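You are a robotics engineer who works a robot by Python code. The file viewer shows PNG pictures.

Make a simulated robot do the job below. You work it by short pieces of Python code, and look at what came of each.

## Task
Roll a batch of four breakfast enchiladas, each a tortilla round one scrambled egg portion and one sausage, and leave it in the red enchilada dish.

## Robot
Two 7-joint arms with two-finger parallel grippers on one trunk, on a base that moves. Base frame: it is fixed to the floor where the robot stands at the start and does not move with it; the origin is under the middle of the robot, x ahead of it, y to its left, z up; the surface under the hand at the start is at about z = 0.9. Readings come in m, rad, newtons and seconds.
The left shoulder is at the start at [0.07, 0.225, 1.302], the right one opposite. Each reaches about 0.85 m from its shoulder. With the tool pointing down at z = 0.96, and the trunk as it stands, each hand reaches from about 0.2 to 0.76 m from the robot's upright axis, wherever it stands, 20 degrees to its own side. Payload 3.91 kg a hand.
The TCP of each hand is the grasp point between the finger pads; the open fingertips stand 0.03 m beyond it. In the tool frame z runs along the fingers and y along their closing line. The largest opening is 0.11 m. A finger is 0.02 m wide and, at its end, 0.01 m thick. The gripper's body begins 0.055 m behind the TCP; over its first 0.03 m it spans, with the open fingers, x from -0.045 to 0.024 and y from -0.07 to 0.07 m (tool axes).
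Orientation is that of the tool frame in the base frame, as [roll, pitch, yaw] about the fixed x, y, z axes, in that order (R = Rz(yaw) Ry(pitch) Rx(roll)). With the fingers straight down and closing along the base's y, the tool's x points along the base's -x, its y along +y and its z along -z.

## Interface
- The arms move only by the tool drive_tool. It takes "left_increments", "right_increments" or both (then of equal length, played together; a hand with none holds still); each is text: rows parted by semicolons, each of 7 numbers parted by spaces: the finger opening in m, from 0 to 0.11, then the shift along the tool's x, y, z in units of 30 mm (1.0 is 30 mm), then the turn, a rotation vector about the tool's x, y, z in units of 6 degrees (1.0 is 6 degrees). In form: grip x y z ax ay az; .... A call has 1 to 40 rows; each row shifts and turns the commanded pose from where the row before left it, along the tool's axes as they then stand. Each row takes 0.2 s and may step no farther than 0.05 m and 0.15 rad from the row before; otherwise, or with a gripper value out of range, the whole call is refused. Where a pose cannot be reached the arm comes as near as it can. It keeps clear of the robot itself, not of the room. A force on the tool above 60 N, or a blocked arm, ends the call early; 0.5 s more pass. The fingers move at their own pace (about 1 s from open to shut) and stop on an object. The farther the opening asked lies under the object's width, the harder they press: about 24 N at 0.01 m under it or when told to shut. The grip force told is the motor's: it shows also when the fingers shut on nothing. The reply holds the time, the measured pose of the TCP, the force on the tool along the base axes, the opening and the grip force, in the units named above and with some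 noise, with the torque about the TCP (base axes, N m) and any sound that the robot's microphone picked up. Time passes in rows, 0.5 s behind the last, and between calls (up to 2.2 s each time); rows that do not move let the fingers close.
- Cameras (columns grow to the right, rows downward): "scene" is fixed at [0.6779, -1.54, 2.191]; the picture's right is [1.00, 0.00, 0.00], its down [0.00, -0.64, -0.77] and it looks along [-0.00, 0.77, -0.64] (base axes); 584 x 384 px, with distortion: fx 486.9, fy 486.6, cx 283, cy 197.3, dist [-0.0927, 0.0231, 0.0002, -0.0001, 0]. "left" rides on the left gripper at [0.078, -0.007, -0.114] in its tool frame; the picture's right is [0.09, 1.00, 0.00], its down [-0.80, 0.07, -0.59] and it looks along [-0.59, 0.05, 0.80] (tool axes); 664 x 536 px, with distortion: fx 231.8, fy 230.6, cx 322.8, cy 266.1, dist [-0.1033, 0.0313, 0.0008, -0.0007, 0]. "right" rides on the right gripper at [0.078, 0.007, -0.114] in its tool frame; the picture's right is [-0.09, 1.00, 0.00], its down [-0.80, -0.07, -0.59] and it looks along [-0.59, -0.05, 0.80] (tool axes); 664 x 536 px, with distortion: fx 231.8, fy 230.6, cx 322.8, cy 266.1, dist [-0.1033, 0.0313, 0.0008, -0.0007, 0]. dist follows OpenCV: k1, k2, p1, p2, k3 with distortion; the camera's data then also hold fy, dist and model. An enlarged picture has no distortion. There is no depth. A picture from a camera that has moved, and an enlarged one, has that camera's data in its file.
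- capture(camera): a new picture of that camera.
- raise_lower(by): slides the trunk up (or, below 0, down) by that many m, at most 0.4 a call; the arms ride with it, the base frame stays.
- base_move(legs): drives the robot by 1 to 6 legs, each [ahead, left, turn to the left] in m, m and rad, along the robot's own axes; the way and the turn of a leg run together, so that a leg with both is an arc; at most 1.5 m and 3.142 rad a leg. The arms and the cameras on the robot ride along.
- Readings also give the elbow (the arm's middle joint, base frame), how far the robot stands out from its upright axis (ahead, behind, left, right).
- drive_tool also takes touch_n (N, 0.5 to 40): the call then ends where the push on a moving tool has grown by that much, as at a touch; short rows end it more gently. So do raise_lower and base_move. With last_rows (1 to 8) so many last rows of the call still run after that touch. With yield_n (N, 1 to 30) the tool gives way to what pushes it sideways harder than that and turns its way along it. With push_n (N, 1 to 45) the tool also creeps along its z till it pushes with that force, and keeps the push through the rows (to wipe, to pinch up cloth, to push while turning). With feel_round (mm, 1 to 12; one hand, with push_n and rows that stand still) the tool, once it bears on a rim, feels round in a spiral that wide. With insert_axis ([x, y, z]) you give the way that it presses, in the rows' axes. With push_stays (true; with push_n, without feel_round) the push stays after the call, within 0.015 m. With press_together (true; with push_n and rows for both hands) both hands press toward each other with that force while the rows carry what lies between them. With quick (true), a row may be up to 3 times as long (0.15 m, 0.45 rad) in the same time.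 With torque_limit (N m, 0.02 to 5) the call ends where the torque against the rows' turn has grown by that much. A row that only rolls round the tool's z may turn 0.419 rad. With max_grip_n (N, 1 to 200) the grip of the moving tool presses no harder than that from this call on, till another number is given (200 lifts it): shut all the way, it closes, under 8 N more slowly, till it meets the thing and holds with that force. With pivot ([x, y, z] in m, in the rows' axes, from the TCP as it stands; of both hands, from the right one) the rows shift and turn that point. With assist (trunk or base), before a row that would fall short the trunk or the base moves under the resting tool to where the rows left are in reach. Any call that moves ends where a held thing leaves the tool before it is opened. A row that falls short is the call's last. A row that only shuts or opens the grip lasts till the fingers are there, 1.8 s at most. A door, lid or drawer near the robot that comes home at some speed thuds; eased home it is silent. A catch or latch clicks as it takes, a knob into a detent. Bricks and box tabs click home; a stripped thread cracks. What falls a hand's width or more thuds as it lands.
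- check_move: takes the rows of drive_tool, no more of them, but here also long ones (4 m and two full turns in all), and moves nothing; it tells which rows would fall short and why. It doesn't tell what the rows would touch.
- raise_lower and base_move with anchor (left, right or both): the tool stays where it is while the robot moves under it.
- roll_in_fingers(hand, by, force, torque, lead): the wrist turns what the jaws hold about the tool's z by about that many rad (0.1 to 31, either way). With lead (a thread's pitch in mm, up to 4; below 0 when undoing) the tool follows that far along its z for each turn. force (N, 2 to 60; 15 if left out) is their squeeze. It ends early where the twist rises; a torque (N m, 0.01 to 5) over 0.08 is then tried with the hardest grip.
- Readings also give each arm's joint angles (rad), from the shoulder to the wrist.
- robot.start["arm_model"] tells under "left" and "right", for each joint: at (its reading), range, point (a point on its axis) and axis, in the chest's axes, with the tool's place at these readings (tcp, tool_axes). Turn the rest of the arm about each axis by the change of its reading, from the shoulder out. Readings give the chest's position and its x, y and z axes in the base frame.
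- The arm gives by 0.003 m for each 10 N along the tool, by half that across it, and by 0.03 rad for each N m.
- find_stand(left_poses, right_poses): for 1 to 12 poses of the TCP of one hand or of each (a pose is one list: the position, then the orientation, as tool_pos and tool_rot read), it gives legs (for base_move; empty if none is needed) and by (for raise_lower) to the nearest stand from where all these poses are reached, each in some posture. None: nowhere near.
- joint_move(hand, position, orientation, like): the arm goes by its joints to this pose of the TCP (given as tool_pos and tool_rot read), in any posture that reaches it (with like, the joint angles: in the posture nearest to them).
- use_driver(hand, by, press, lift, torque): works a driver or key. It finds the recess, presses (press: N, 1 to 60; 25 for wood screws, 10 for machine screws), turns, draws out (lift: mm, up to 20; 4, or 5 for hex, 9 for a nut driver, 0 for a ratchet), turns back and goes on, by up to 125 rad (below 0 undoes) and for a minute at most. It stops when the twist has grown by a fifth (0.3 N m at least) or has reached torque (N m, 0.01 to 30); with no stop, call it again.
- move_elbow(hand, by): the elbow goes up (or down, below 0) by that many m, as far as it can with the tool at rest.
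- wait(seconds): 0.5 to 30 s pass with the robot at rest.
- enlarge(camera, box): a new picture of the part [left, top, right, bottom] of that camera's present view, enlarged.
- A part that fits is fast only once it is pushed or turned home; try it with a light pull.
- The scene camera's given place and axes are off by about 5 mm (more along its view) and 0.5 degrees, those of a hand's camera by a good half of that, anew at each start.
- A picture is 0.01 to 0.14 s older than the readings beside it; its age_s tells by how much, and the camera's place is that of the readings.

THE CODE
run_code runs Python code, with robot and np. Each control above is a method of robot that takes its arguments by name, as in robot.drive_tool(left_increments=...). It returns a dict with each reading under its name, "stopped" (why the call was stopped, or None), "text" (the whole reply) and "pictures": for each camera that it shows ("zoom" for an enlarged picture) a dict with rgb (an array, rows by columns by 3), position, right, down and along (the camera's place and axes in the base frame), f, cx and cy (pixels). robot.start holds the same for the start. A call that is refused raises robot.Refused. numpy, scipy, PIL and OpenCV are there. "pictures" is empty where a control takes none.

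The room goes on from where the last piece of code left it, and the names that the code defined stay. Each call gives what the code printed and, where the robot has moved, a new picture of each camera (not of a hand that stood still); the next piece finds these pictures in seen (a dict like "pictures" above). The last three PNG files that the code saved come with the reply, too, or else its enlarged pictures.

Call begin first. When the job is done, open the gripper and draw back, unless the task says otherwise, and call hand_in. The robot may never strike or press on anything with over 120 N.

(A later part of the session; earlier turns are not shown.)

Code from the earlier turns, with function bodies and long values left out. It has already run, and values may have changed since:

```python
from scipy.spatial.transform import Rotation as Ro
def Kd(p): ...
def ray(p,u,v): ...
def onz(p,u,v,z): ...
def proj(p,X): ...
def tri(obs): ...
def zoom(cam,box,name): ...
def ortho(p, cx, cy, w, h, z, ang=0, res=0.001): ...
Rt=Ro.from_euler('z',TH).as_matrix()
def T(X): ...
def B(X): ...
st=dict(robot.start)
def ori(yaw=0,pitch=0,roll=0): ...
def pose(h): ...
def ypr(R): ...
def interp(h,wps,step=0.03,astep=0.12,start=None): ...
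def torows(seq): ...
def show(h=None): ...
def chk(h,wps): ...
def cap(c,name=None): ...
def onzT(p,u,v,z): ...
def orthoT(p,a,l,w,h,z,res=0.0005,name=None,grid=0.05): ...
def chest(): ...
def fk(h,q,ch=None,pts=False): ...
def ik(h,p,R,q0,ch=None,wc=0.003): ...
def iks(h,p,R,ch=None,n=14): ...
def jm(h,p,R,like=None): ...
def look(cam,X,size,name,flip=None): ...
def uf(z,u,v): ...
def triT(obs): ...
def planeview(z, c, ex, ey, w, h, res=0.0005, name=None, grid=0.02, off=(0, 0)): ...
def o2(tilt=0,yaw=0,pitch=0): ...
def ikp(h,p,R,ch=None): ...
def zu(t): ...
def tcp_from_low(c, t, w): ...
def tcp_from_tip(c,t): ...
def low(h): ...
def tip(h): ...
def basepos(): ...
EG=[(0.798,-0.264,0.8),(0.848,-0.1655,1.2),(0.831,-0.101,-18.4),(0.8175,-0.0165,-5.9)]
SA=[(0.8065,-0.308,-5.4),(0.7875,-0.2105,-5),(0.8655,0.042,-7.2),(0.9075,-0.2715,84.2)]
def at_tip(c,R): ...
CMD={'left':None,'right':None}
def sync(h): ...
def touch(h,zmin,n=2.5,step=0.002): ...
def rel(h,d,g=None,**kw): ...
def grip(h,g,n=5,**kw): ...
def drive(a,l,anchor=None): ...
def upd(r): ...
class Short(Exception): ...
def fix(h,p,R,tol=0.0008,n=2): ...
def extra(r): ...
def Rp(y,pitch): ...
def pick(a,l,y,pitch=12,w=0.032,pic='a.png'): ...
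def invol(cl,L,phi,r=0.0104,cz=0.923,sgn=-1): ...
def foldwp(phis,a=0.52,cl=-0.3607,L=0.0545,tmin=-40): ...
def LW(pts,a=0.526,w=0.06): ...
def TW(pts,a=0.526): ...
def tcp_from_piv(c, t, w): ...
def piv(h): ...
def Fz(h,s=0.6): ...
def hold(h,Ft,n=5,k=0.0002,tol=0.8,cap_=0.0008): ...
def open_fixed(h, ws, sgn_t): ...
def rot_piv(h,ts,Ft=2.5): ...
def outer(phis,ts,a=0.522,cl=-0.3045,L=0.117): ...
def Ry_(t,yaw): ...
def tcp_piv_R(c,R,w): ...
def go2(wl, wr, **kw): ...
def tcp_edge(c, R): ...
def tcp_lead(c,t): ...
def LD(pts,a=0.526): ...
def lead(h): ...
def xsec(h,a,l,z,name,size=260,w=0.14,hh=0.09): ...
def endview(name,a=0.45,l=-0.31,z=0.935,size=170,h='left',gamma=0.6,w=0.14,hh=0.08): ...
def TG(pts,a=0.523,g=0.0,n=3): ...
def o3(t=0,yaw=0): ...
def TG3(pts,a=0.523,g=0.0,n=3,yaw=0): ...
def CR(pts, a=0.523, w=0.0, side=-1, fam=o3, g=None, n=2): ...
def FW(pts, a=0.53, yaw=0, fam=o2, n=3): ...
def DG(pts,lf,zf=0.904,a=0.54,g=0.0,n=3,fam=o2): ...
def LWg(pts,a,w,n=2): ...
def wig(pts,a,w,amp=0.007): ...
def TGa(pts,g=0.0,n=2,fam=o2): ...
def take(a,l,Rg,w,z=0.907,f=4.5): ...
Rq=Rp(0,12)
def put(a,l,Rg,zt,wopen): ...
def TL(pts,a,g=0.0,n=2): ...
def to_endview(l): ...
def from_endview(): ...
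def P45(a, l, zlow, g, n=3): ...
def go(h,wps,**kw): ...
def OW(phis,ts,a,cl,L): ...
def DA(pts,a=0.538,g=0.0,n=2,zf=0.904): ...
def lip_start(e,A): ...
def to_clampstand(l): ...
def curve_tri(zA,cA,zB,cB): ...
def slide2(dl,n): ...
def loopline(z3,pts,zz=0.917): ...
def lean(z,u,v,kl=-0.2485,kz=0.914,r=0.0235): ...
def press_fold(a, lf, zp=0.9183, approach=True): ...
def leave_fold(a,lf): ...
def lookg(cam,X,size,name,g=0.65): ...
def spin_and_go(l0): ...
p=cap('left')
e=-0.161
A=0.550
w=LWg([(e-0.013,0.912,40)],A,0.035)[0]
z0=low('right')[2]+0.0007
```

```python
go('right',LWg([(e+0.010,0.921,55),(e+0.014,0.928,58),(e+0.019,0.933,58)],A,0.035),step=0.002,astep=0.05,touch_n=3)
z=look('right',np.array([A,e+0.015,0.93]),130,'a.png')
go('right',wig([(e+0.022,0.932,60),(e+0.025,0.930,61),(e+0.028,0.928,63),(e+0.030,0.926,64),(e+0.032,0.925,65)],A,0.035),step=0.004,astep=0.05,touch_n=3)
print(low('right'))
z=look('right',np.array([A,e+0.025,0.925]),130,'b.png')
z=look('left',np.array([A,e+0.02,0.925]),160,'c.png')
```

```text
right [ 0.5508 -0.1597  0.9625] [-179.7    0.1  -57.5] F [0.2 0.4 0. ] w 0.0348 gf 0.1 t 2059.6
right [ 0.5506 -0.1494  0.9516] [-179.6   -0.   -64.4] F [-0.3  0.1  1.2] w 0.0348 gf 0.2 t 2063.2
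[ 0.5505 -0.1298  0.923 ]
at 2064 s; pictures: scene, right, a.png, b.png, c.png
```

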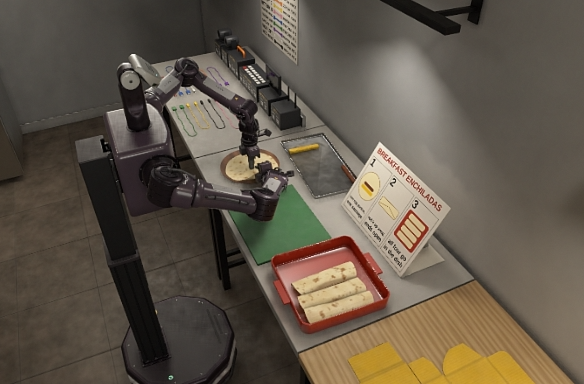

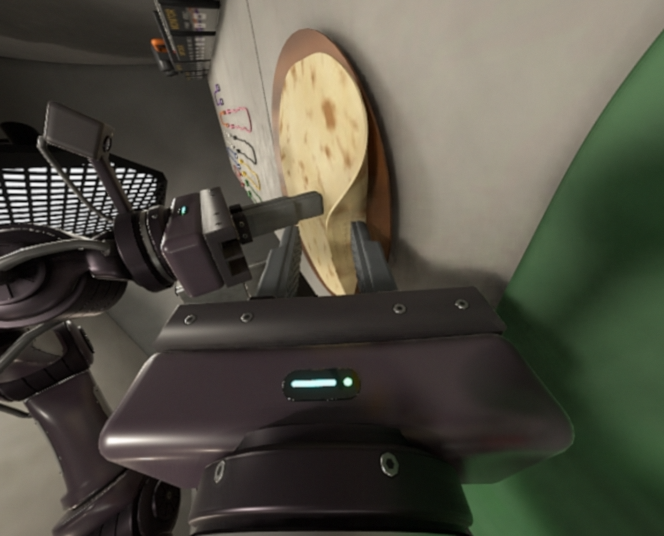

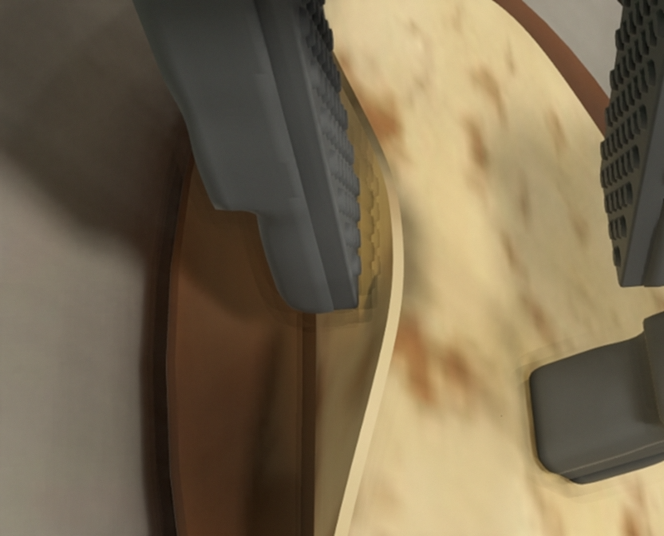

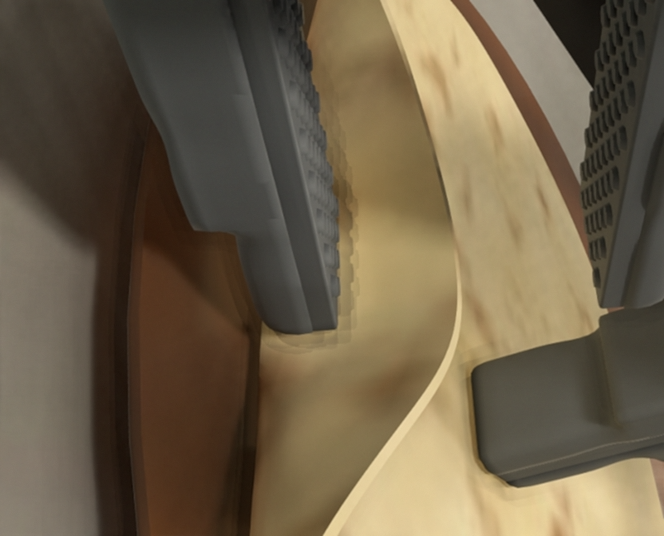

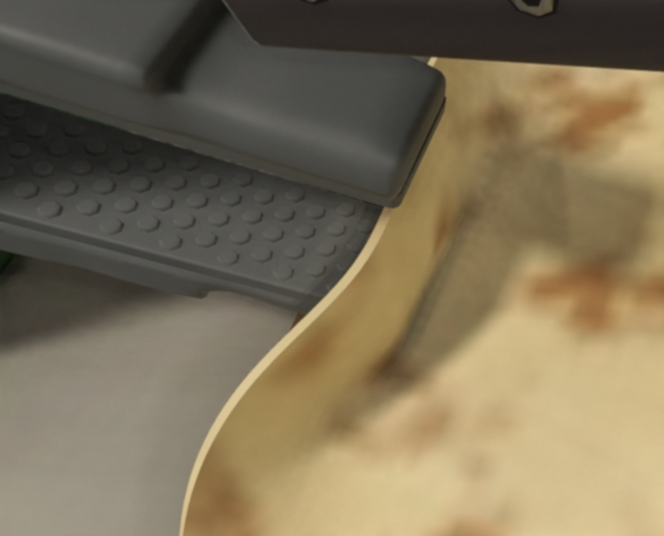

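```python
CMD['right']=None
go('right',LWg([(e+0.029,0.9225,56),(e+0.0275,0.9215,48)],A,0.035,n=3),step=0.002,astep=0.04,touch_n=3)
print(low('right'))
z=look('right',np.array([A,e+0.025,0.925]),130,'b.png')
z=look('left',np.array([A,e+0.02,0.925]),160,'c.png')
```

```text
right [ 0.5507 -0.144   0.9566] [179.8  -0.2 -48.4] F [ 0.  -0.4  0. ] w 0.0348 gf 0.0 t 2066.1
[ 0.5508 -0.1331  0.9237]
at 2066 s; pictures: scene, right, b.png, c.png
```

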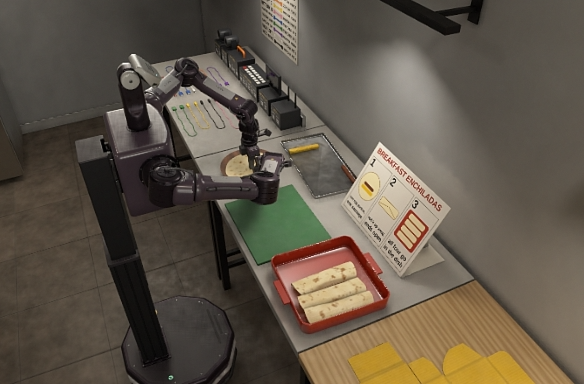

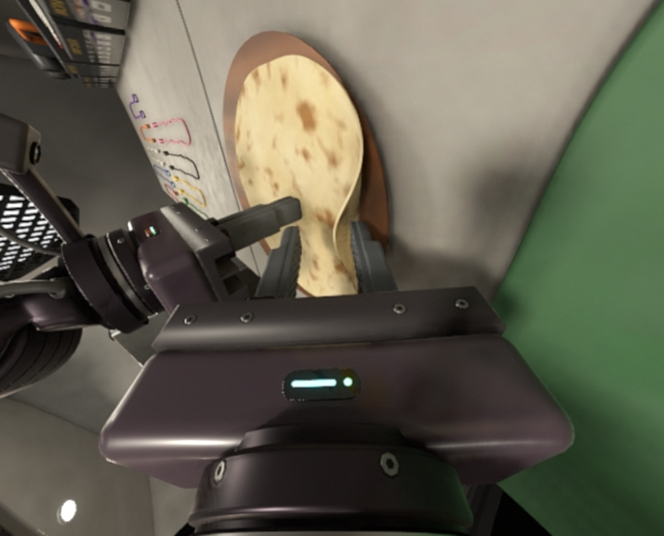

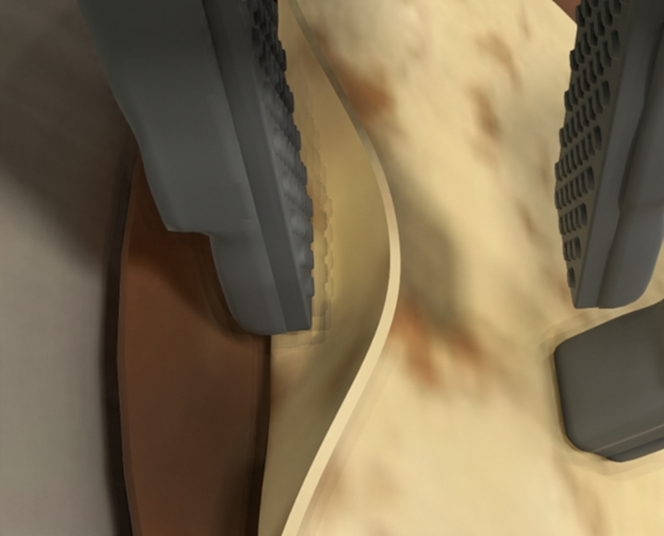

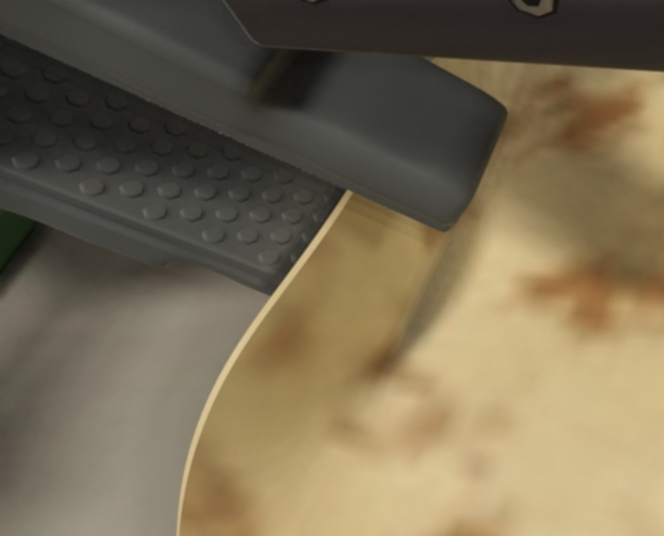

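```python
for w_,dl in [(0.027,0.028),(0.020,0.0285),(0.014,0.029),(0.008,0.029)]:
    go('right',LWg([(e+dl,0.9212,48)],A,w_,n=3),step=0.002,quiet=True)
z=look('right',np.array([A,e+0.025,0.925]),130,'a.png')
go('right',LWg([(e+0.029,0.9212,48)],A,0.004,n=2),step=0.002,quiet=True)
grip('right',0.0,n=6,max_grip_n=10)
print(tip('right'))
z=look('right',np.array([A,e+0.025,0.925]),130,'b.png')
z=look('left',np.array([A,e+0.02,0.925]),160,'c.png')
```

```text
right [ 0.5512 -0.1544  0.9444] [179.8   0.2 -48.3] F [-0.3 -0.6  0.8] w 0.0017 gf 9.9 t 2074.2
[ 0.5512 -0.132   0.9245]
at 2074 s; pictures: scene, right, a.png, b.png, c.png
```

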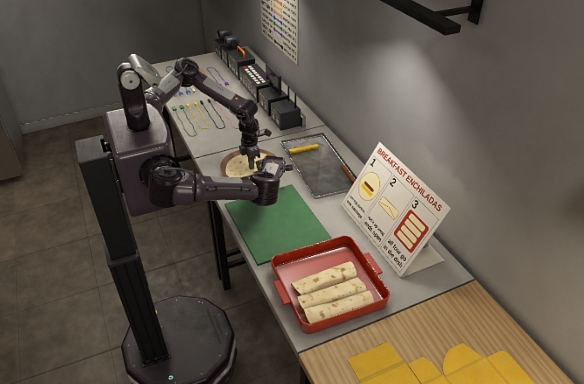

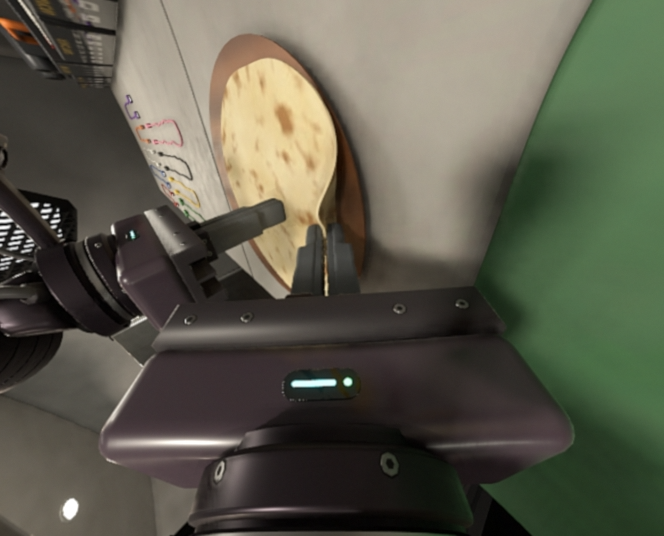

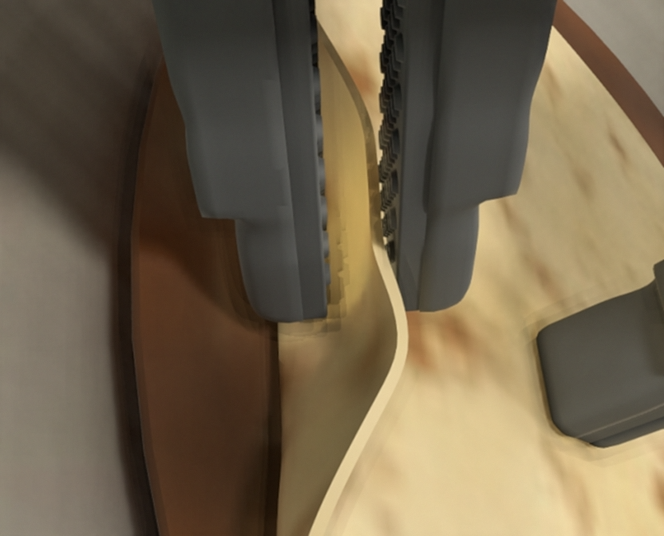

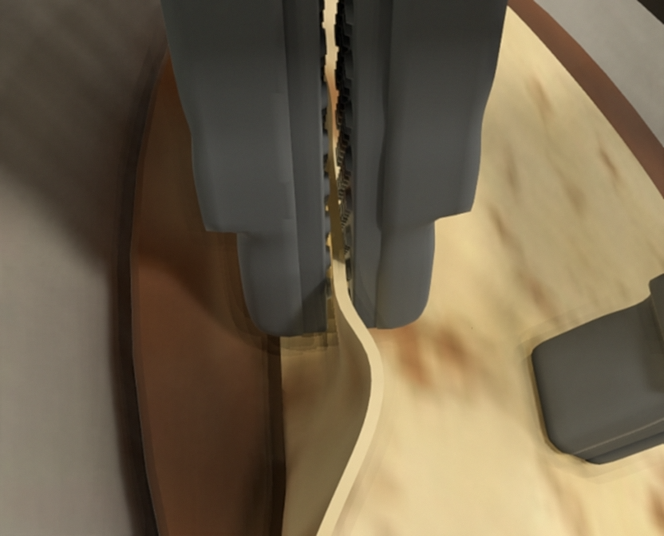

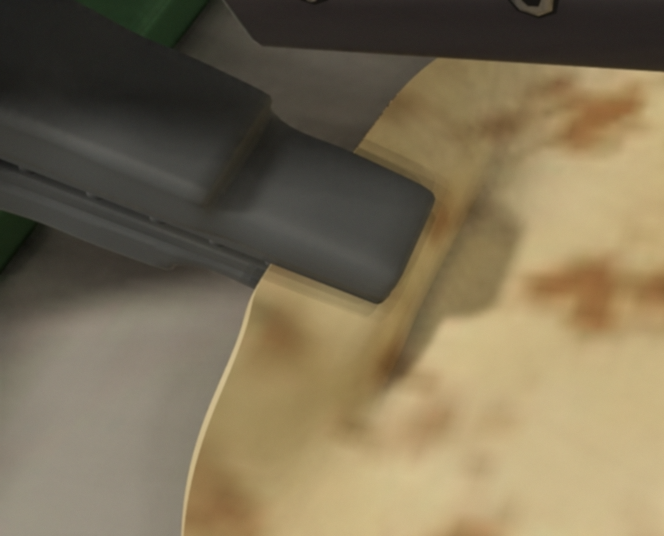

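```python
CMD['left']=None
rel('left',[0,0.0,0.02],step=0.006)
go('left',[(np.array([0.52,-0.02,1.05]),o2(-10),0.06,2)])
CMD['right']=None
go('right',TGa([(0.549,-0.145,.943,56),(0.54,-0.20,.963,58),(0.53,-0.29,.958,58),(0.522,-0.36,.943,56),(0.52,-0.405,.929,52)]),step=0.012,astep=0.08)
go('left',[(np.array([0.50,-0.19,1.05]),o2(-5),0.09,2)])
p=cap('left'); orthoT(p,0.53,-0.29,0.30,0.28,0.912,0.0005,'b.png',grid=0.02)
print(tip('right'))
```

```text
left [ 0.5465 -0.0544  0.9629] [-179.9   -0.3   -0.5] F [0.3 0.3 1.2] w 0.0002 gf 17.7 t 2076.5
left [ 0.5187 -0.0234  1.051 ] [179.7  -0.1  10.1] F [ 0.7 -0.7 -0.3] w 0.06 gf 0.0 t 2078.0
right [ 0.521  -0.4283  0.9465] [-179.8   -0.2  -52.2] F [-0.2  0.2 -0.6] w 0.0017 gf 10.1 t 2084.2
left [ 0.5015 -0.1917  1.0519] [179.9  -0.2   5.1] F [ 0.  -0.2  0.3] w 0.0901 gf 0.1 t 2086.8
[ 0.5214 -0.4037  0.929 ]
at 2087 s; pictures: scene, right, left, b.png
```

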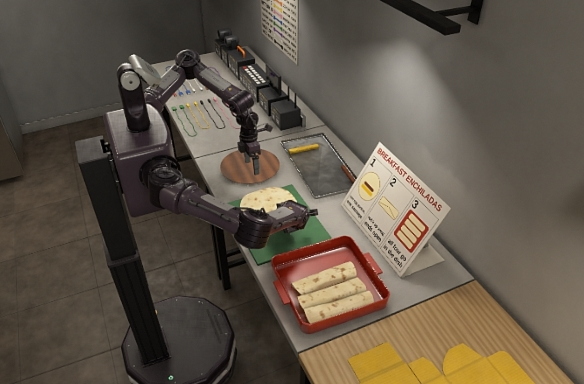

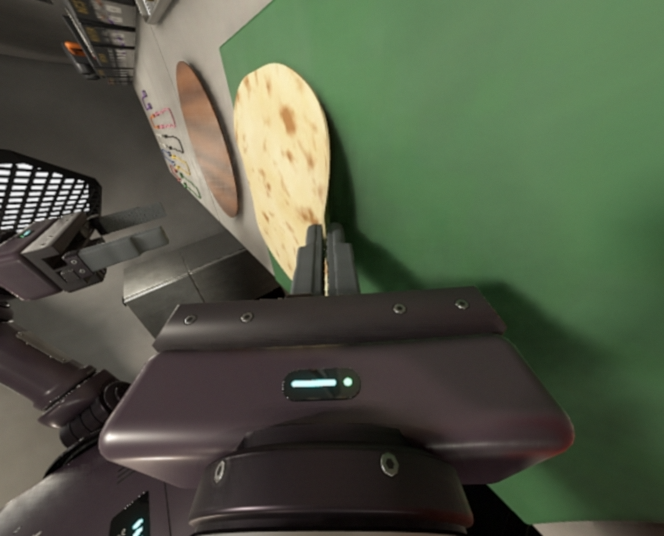

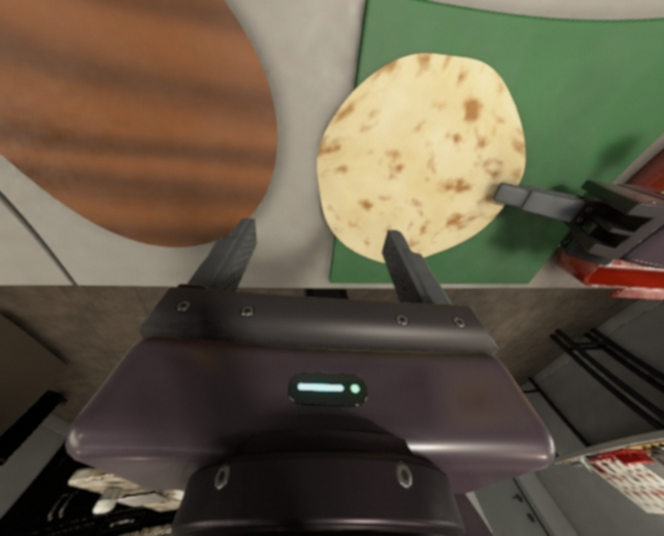

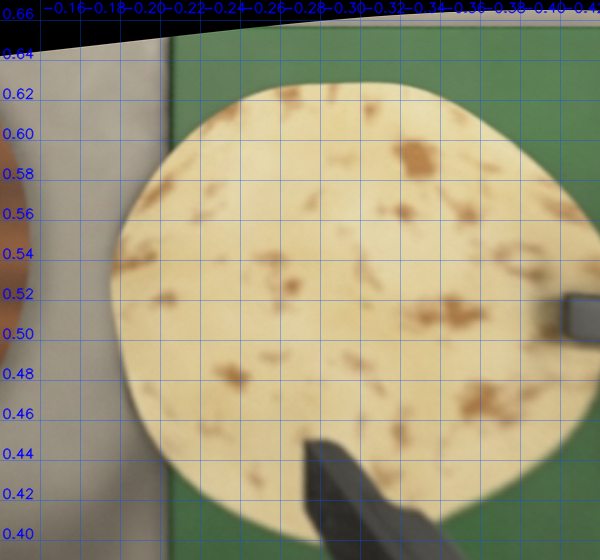

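```python
go('right',TGa([(0.52,-0.4125,.928,52)]),step=0.003)
go('left',[(np.array([0.46,-0.10,1.06]),o2(0),0.038,2)])
drive(0.18,-0.27,'right')
print(tip('right'),EG,SA)
RP=pick(*EG[3],12,w=0.038)
```

```text
right [ 0.521  -0.4344  0.9473] [-179.8   -0.3  -52.3] F [ 0.7  0.1 -0.3] w 0.0017 gf 10.1 t 2088.5
left [ 0.4609 -0.1005  1.0612] [179.9  -0.    0.4] F [-0.2  0.8  0. ] w 0.0379 gf 0.1 t 2089.9
None [] (array([ 0.177 , -0.2706]), -0.01100000000000001)
left [ 0.5991 -0.0704  1.0607] [179.9  -0.    0.4] F [0.1 0.5 0. ] w 0.0379 gf 0.0 t 2093.5
right [ 0.5192 -0.434   0.9475] [-179.9   -0.3  -52.3] F [0.5 1.  0.6] w 0.0017 gf 9.5 t 2093.5
[ 0.5193 -0.4103  0.9292] [(0.798, -0.264, 0.8), (0.848, -0.1655, 1.2), (0.831, -0.101, -18.4), (0.8175, -0.0165, -5.9)] [(0.8065, -0.308, -5.4), (0.7875, -0.2105, -5), (0.8655, 0.042, -7.2), (0.9075, -0.2715, 84.2)]
left [ 0.8114 -0.0162  0.9579] [173.7 -12.1  -0.1] F [ 0.4  0.5 -0.6] w 0.0379 gf 0.0 t 2098.4
[1.738, 0.583, -2.192, 1.246, -0.925, 0.168, -0.934]
at 2098 s; pictures: scene, right, left, a.png
```

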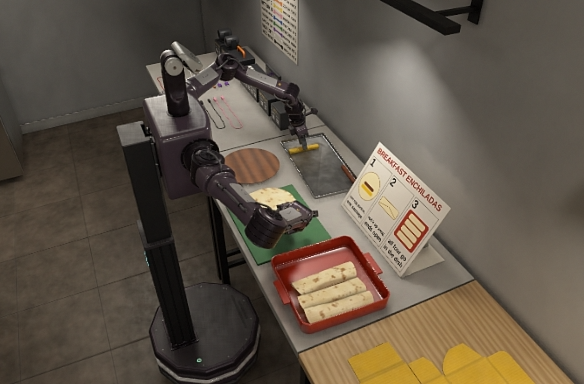

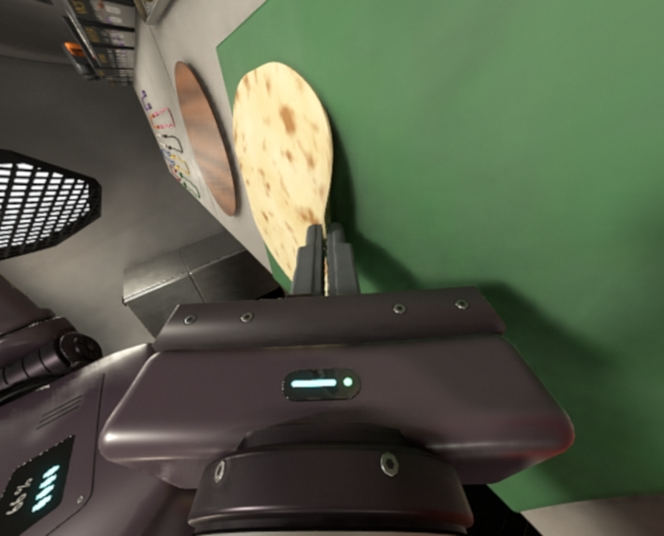

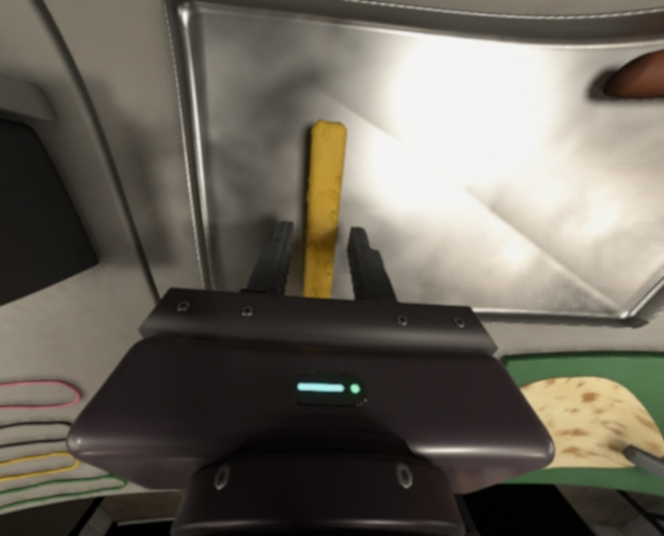

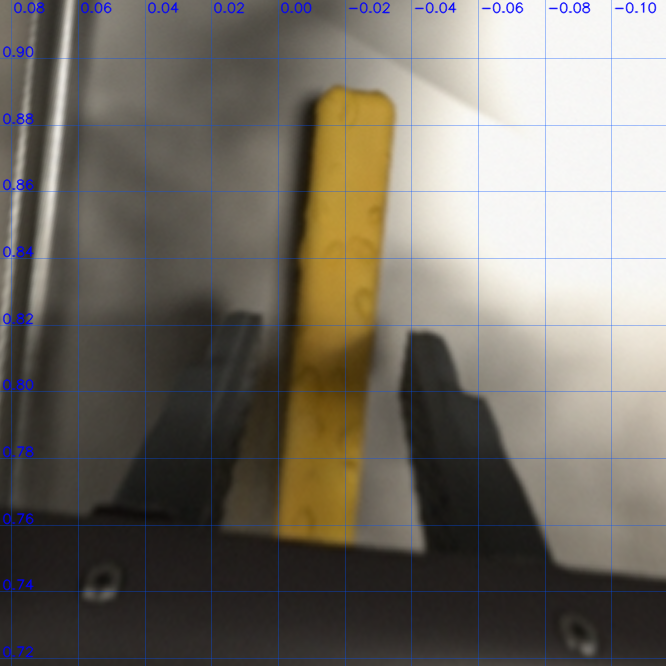

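```python
zt=take(0.8175,-0.017,RP,0.038)
A=0.513
go('left',[(at_tip([0.70,-0.12,0.99],Rq),Rq,0.0,2),(at_tip([A,-0.288,0.98],Rq),Rq,0.0,2),(at_tip([A,-0.288,0.94],Rq),Rq,0.0,2)],step=0.02)
fix('left',at_tip([A,-0.288,0.935],Rq),Rq,n=1)
p=cap('left'); orthoT(p,0.54,-0.28,0.24,0.22,0.913,0.0004,'b.png',grid=0.02)
print(zt,st['left_joint angles'])
```

```text
left [ 0.8107 -0.0172  0.9349] [173.7 -12.1  -0.1] F [-1.1  0.2  2.9] w 0.0379 gf 0.0 t 2100.0
left [ 0.8101 -0.0168  0.9352] [173.7 -12.   -0. ] F [ 0.4 -0.7  4. ] w 0.0269 gf 3.5 t 2103.8
tip [ 0.8164 -0.0175  0.9059]
left [ 0.7995 -0.0185  0.9922] [174.1 -11.9  -0.1] F [-0.   0.7 -1.1] w 0.0268 gf 3.2 t 2106.4
left [ 0.5086 -0.2898  0.9668] [-179.9  -12.    -0.4] F [-0.5  0.  -0.2] w 0.0268 gf 3.4 t 2111.5
0.9058590777111037 [1.824, 0.033, -2.033, 2.086, -1.143, -0.188, 0.45]
at 2113 s; pictures: scene, left, b.png
```

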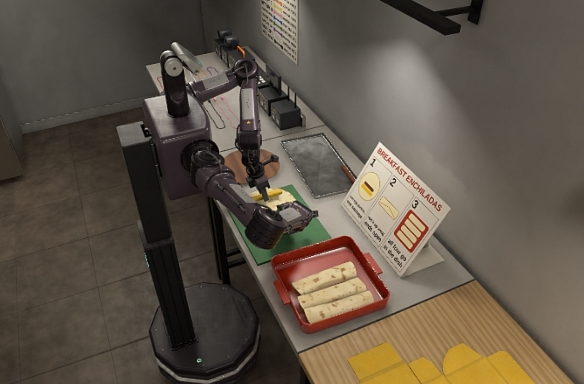

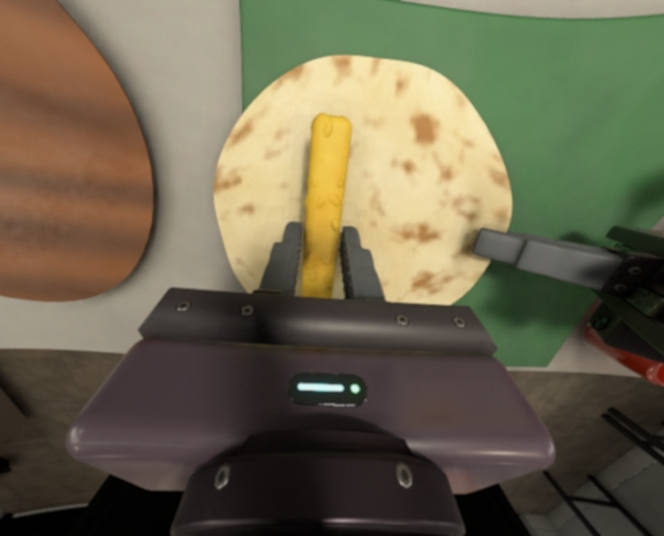

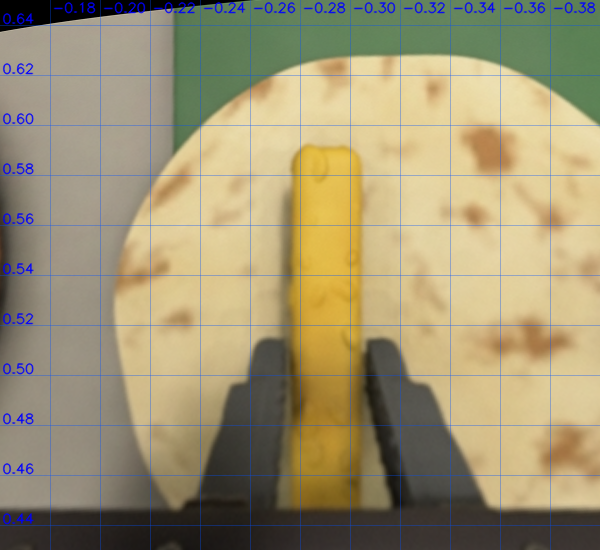

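```python
put(A,-0.287,Rq,zt+0.0005,0.037)
go('left',[(at_tip([0.58,-0.25,1.0],Rq),Rq,0.03,2)])
p=cap('left'); orthoT(p,0.54,-0.28,0.24,0.22,0.92,0.0004,'b.png',grid=0.02)
# reach test for the last sausage
for y in [84.2,-95.8]:
  for tl in [0,12,20]:
    Rr=Ro.from_euler('z',y,degrees=True).as_matrix()@o2(0)
    Rr=Ro.from_euler('y',-tl,degrees=True).as_matrix()@Rr
    P=[list(map(float,B(at_tip([0.9075,-0.2715,zz],Rr))))+list(map(float,Ro.from_matrix(Rt@Rr).as_euler('xyz'))) for zz in (0.906,0.96)]
    print(y,tl,Rr[:,2].round(2),robot.find_stand(left_poses=P)['text'][:200])
```

```text
left [ 0.5057 -0.2864  0.9493] [-179.8  -12.2    0.4] F [-0.5 -0.8 -0.7] w 0.0268 gf 3.4 t 2115.0
left [ 0.5059 -0.2861  0.9495] [180.  -11.6  -0.1] F [0.8 0.3 0.4] w 0.0367 gf 0.0 t 2116.8
left [ 0.5068 -0.2877  1.008 ] [180.  -11.6  -0.1] F [-0.7  0.1 -0.5] w 0.0367 gf 0.1 t 2118.3
left [ 0.5722 -0.2516  1.028 ] [179.9 -11.5  -0.1] F [0.  0.5 0.3] w 0.0299 gf 0.1 t 2119.4
84.2 0 [ 0.  0. -1.] legs: [[0.15, -0.075, 0.0]]
by: -0.1
84.2 12 [ 0.21  0.   -0.98] legs: [[0.15, -0.075, 0.0]]
by: 0.0
84.2 20 [ 0.34  0.   -0.94] legs: [[0.15, 0.0, 0.0]]
by: 0.0
-95.8 0 [ 0.  0. -1.] legs: [[0.15, -0.075, 0.0]]
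by: -0.1
-95.8 12 [ 0.21  0.   -0.98] legs: [[0.15, -0.075, 0.0]]
by: 0.0
-95.8 20 [ 0.34  0.   -0.94] legs: [[0.15, 0.0, 0.0]]
by: 0.0
at 2120 s; pictures: scene, left, b.png
```

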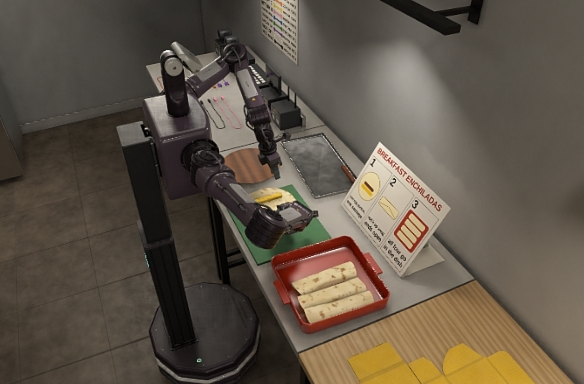

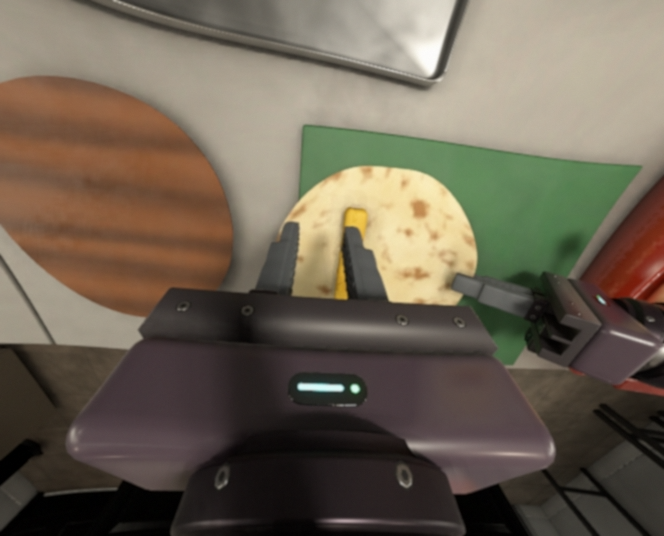

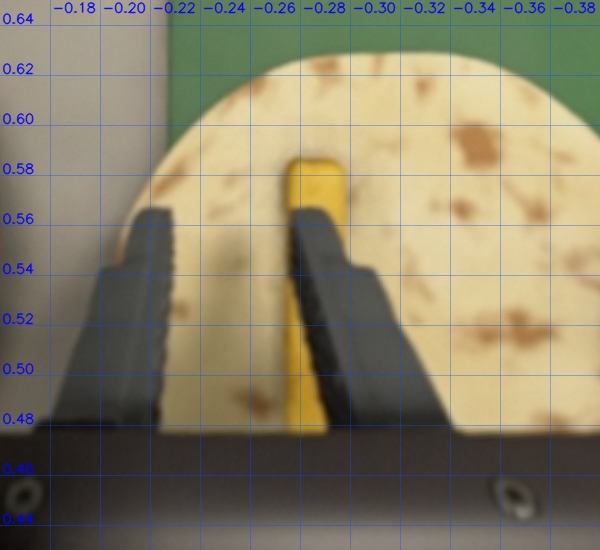

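```python
go('left',[(np.array([0.68,-0.07,1.06]),o2(0,0,8),0.03,2)])
drive(0.205,-0.44,'right')
print(tip('right')); print(st['right_joint angles'])
print({k:v for k,v in st.items() if 'stand' in k or 'out' in k or 'chest' in k})
def Rs(y,tl): return Ro.from_euler('y',-tl,degrees=True).as_matrix()@Ro.from_euler('z',y,degrees=True).as_matrix()@o2(0)
for tl in [0,6,10]:
    R_=Rs(84.2,tl)
    chk('left',[(np.array([0.80,-0.26,1.03]),R_),(at_tip([0.9075,-0.2715,0.97],R_),R_),(at_tip([0.9075,-0.2715,0.906],R_),R_)])
```

```text
left [ 0.682  -0.0713  1.0597] [179.7  -7.7  -0.3] F [ 0.8 -0.6 -1. ] w 0.0299 gf 0.0 t 2121.7
None [] (array([ 0.2051, -0.4463]), -0.015000000000000013)
left [ 0.7094 -0.2445  1.0583] [179.8  -7.8  -0.4] F [-0.3 -0.3  0.5] w 0.0299 gf 0.1 t 2125.8
right [ 0.5195 -0.4381  0.9464] [-179.9   -0.3  -52.2] F [0.  0.8 0.7] w 0.0017 gf 9.8 t 2125.8
[ 0.5195 -0.4144  0.928 ]
[1.239, 0.925, -1.962, 2.166, -0.302, -0.024, -0.67]
{'stands out': [0.584, 0.265, 0.49, 0.525], 'chest position': [0.3744, -0.3175, 1.3002], 'chest axes': [[0.9171, 0.3986, -0.0036], [-0.3986, 0.9171, -0.0003], [0.0032, 0.0017, 1.0]], "right joints allow a turn about the tool's z of": [4.014, -2.443], "left joints allow a turn about the tool's z of": [2.618, -3.491], 'left hand out of reach, approached as far as the arm can': 'row 1'}
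left hand would fall short: row 6, 7 (row 6: joint 3 at its end (1 is at the shoulder); short by 0.019 m and 0.0 rad; another posture of the arm reaches the last pose; with assist the robot looks for a place from which the rows are in reach)
every row is in reach
every row is in reach
at 2126 s; pictures: scene, left
```

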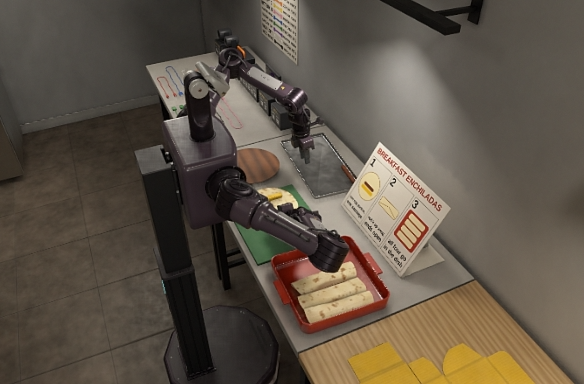

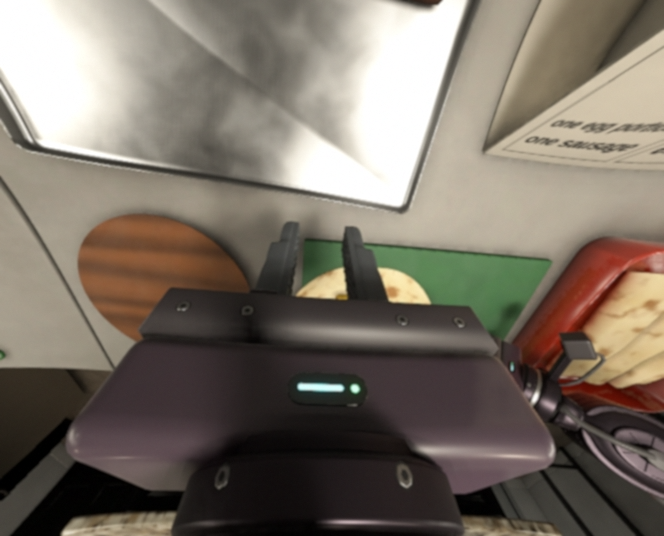

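```python
R_=Rs(84.2,7)
go('left',[(np.array([0.80,-0.25,1.04]),R_,0.03,2),(at_tip([0.88,-0.2715,0.985],R_),R_,0.03,2)],astep=0.12,step=0.02)
p=cap('left'); orthoT(p,0.90,-0.27,0.24,0.20,0.912,0.0004,'a.png',grid=0.02)
z3=look('scene',[0.90,-0.27,0.97],160,'c.png')
```

```text
left [ 0.8784 -0.2725  1.0164] [-95.8  -1.    7. ] F [ 0.  -0.7  1. ] w 0.0299 gf 0.0 t 2131.0
at 2131 s; pictures: scene, left, a.png, c.png
```

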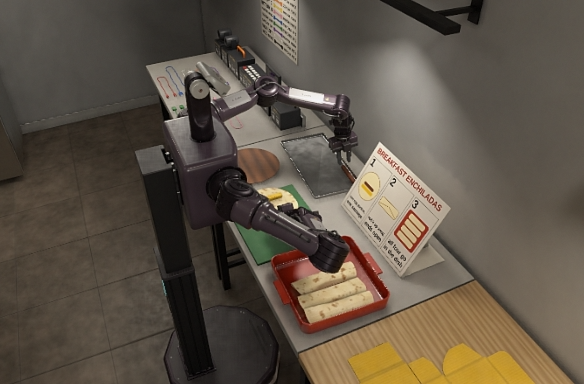

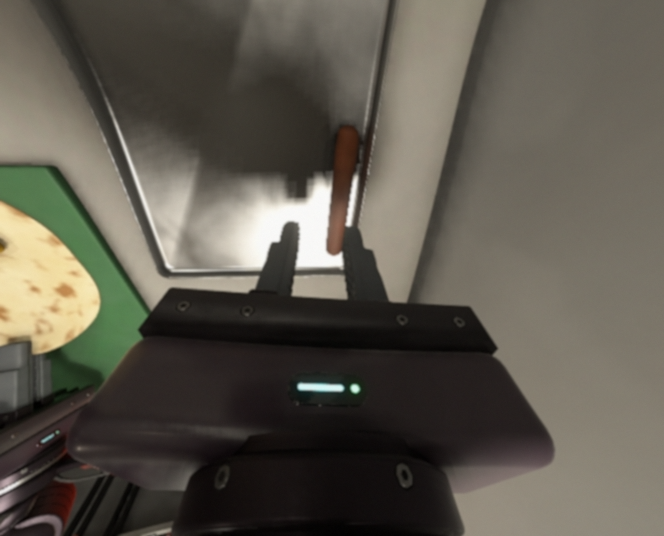

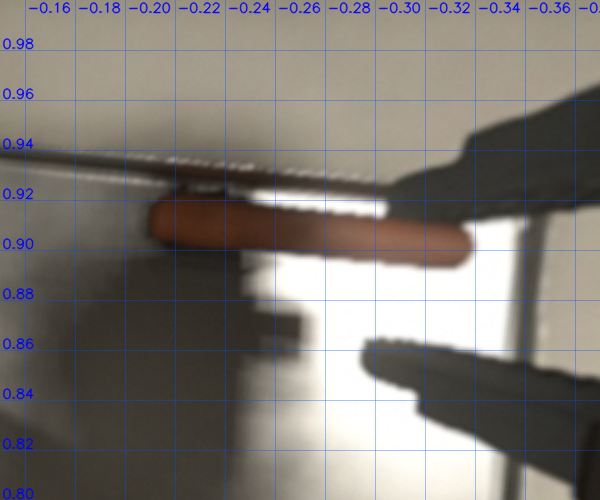

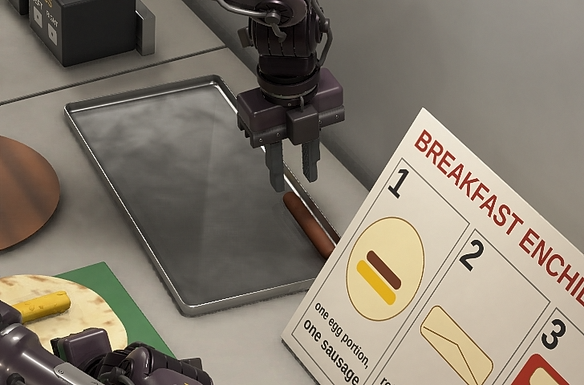

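```python
for uv in [(487,2),(450,150),(412,298)]: print(onzT(p,*uv,0.899).round(3))
go('left',[(at_tip([0.895,-0.30,0.985],R_),R_,0.06,2)],step=0.02)
z=look('left',[0.915,-0.26,0.912],170,'a.png')
orthoT(z,0.91,-0.26,0.16,0.08,0.912,0.0002,'b.png',grid=0.01)
print(z['position'],T(z['position']))
```

```text
[ 1.019 -0.131  0.899]
[ 1.022 -0.232  0.899]
[ 1.024 -0.438  0.899]
left [ 0.8918 -0.2993  1.017 ] [-96.   -0.6   6.8] F [-0.2 -0.9  0.2] w 0.0599 gf 0.1 t 2132.9
[0.8911 0.16   1.1285] [ 0.878  -0.2208  1.1285]
at 2133 s; pictures: scene, left, a.png, b.png
```

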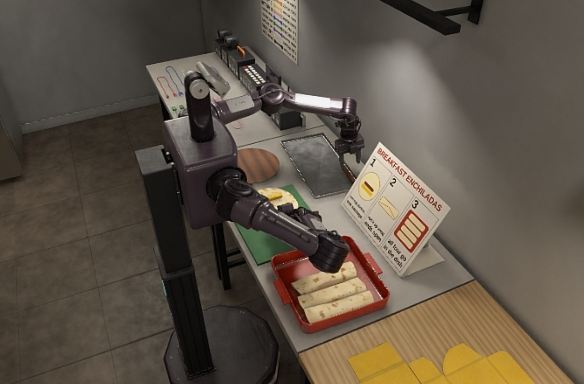

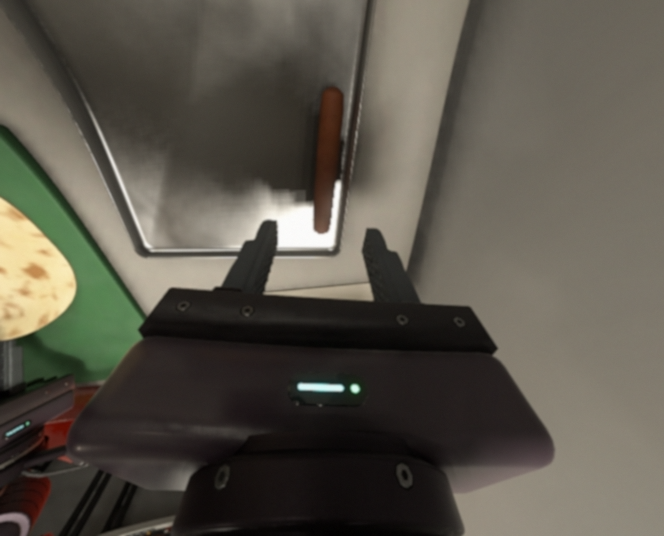

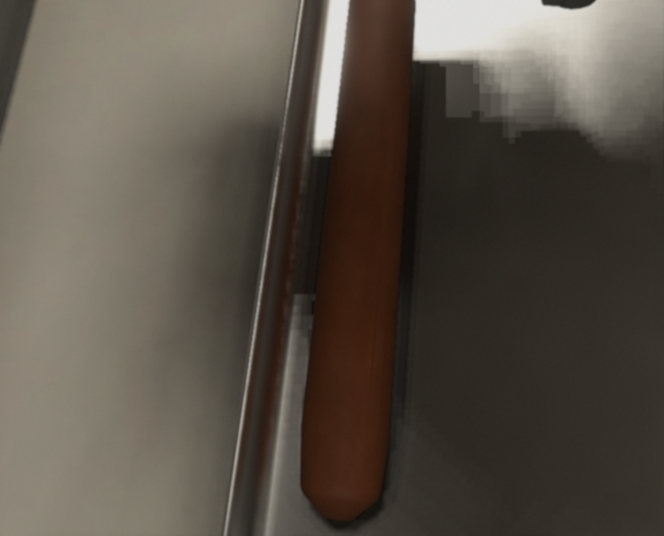

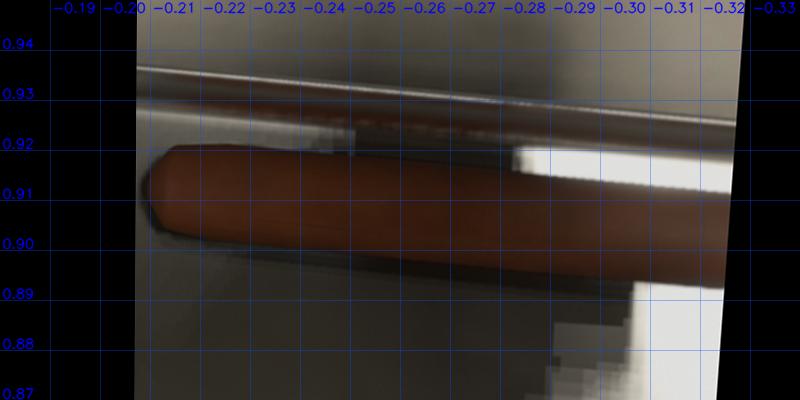

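```python
R_=Rs(85.0,7); uu=R_[:,1]*np.sign(R_[0,1]); print(uu)
wS=0.030
def farwp(a,z,l=-0.274): return (at_tip(np.array([a,l,z])-uu*wS/2,R_),R_,wS,2)
go('left',[farwp(0.913,0.96),farwp(0.9145,0.935)],step=0.015)
w=farwp(0.9150,0.930); fix('left',w[0],w[1])
z=look('left',[0.91,-0.274,0.915],200,'a.png')
go('left',[farwp(0.9150,0.9195),farwp(0.9125,0.9150),farwp(0.908,0.911),farwp(0.900,0.9092)],step=0.0015,touch_n=3)
print(tip('left'))
z=look('left',[0.90,-0.274,0.915],240,'b.png')
```

```text
[ 0.9888 -0.0872  0.1214]
left [ 0.894  -0.2711  0.9642] [-95.3  -0.5   7.1] F [-0.4 -0.7 -0.1] w 0.0299 gf 0.1 t 2134.5
left [ 0.8798 -0.2728  0.9362] [-94.7  -0.3   7. ] F [-0.2  0.6 -0.3] w 0.0299 gf 0.1 t 2143.5
[ 0.8834 -0.2729  0.9064]
at 2144 s; pictures: scene, left, a.png, b.png
```

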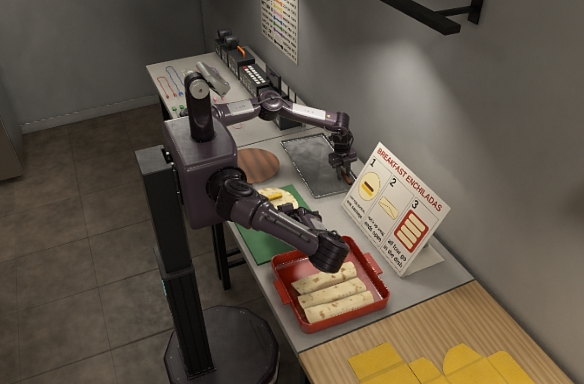

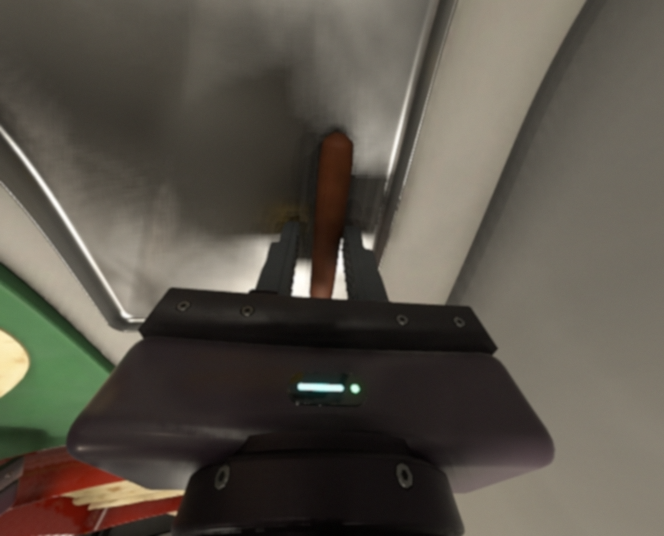

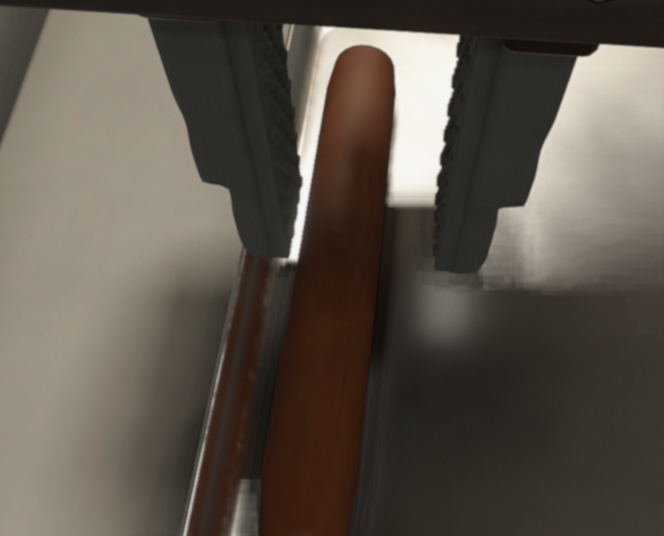

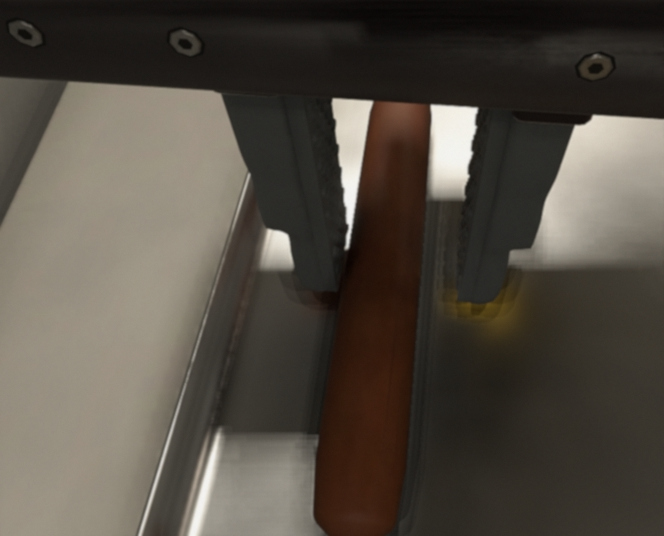

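```python
grip('left',0.0,n=10,max_grip_n=4.5)
zs=tip('left')[2]; print(zs)
CMD['left']=None
pp,RR=pose('left')
go('left',[(pp+np.array([-0.003,0,0.015]),R_,0.0,3),(pp+np.array([-0.03,0,0.07]),R_,0.0,3)],step=0.012)
go('left',[(np.array([0.72,-0.22,1.04]),Rs(45,3),0.0,2),(np.array([0.64,-0.22,1.04]),o2(0),0.0,2)],step=0.02,astep=0.1)
drive(0.11,-0.41,'right')
print(tip('right'))
p=cap('left'); orthoT(p,0.53,-0.28,0.24,0.24,0.92,0.0004,'b.png',grid=0.02)
```

```text
left [ 0.8801 -0.2728  0.9363] [-94.9  -0.3   7. ] F [ 0.5  0.1 -0.3] w 0.0192 gf 5.3 t 2146.7
0.9065256881307686
left [ 0.8511 -0.2739  1.0078] [-94.9  -1.    7. ] F [ 0.1  0.3 -0.1] w 0.0192 gf 6.1 t 2149.7
left [ 0.6415 -0.2234  1.0401] [179.9   0.2  -0.4] F [0.4 0.  0. ] w 0.0192 gf 6.1 t 2154.2
None [] (array([ 0.1134, -0.4056]), -0.017000000000000015)
left [ 0.5473 -0.1849  1.0406] [179.9  -0.3  -0.1] F [-0.2  0.5 -0.3] w 0.0192 gf 5.3 t 2157.2
right [ 0.5215 -0.437   0.9461] [-179.9   -0.3  -52.2] F [-0.9  0.5  0.3] w 0.0017 gf 10.0 t 2157.2
[ 0.5215 -0.4133  0.9277]
at 2157 s; pictures: scene, left, b.png
```

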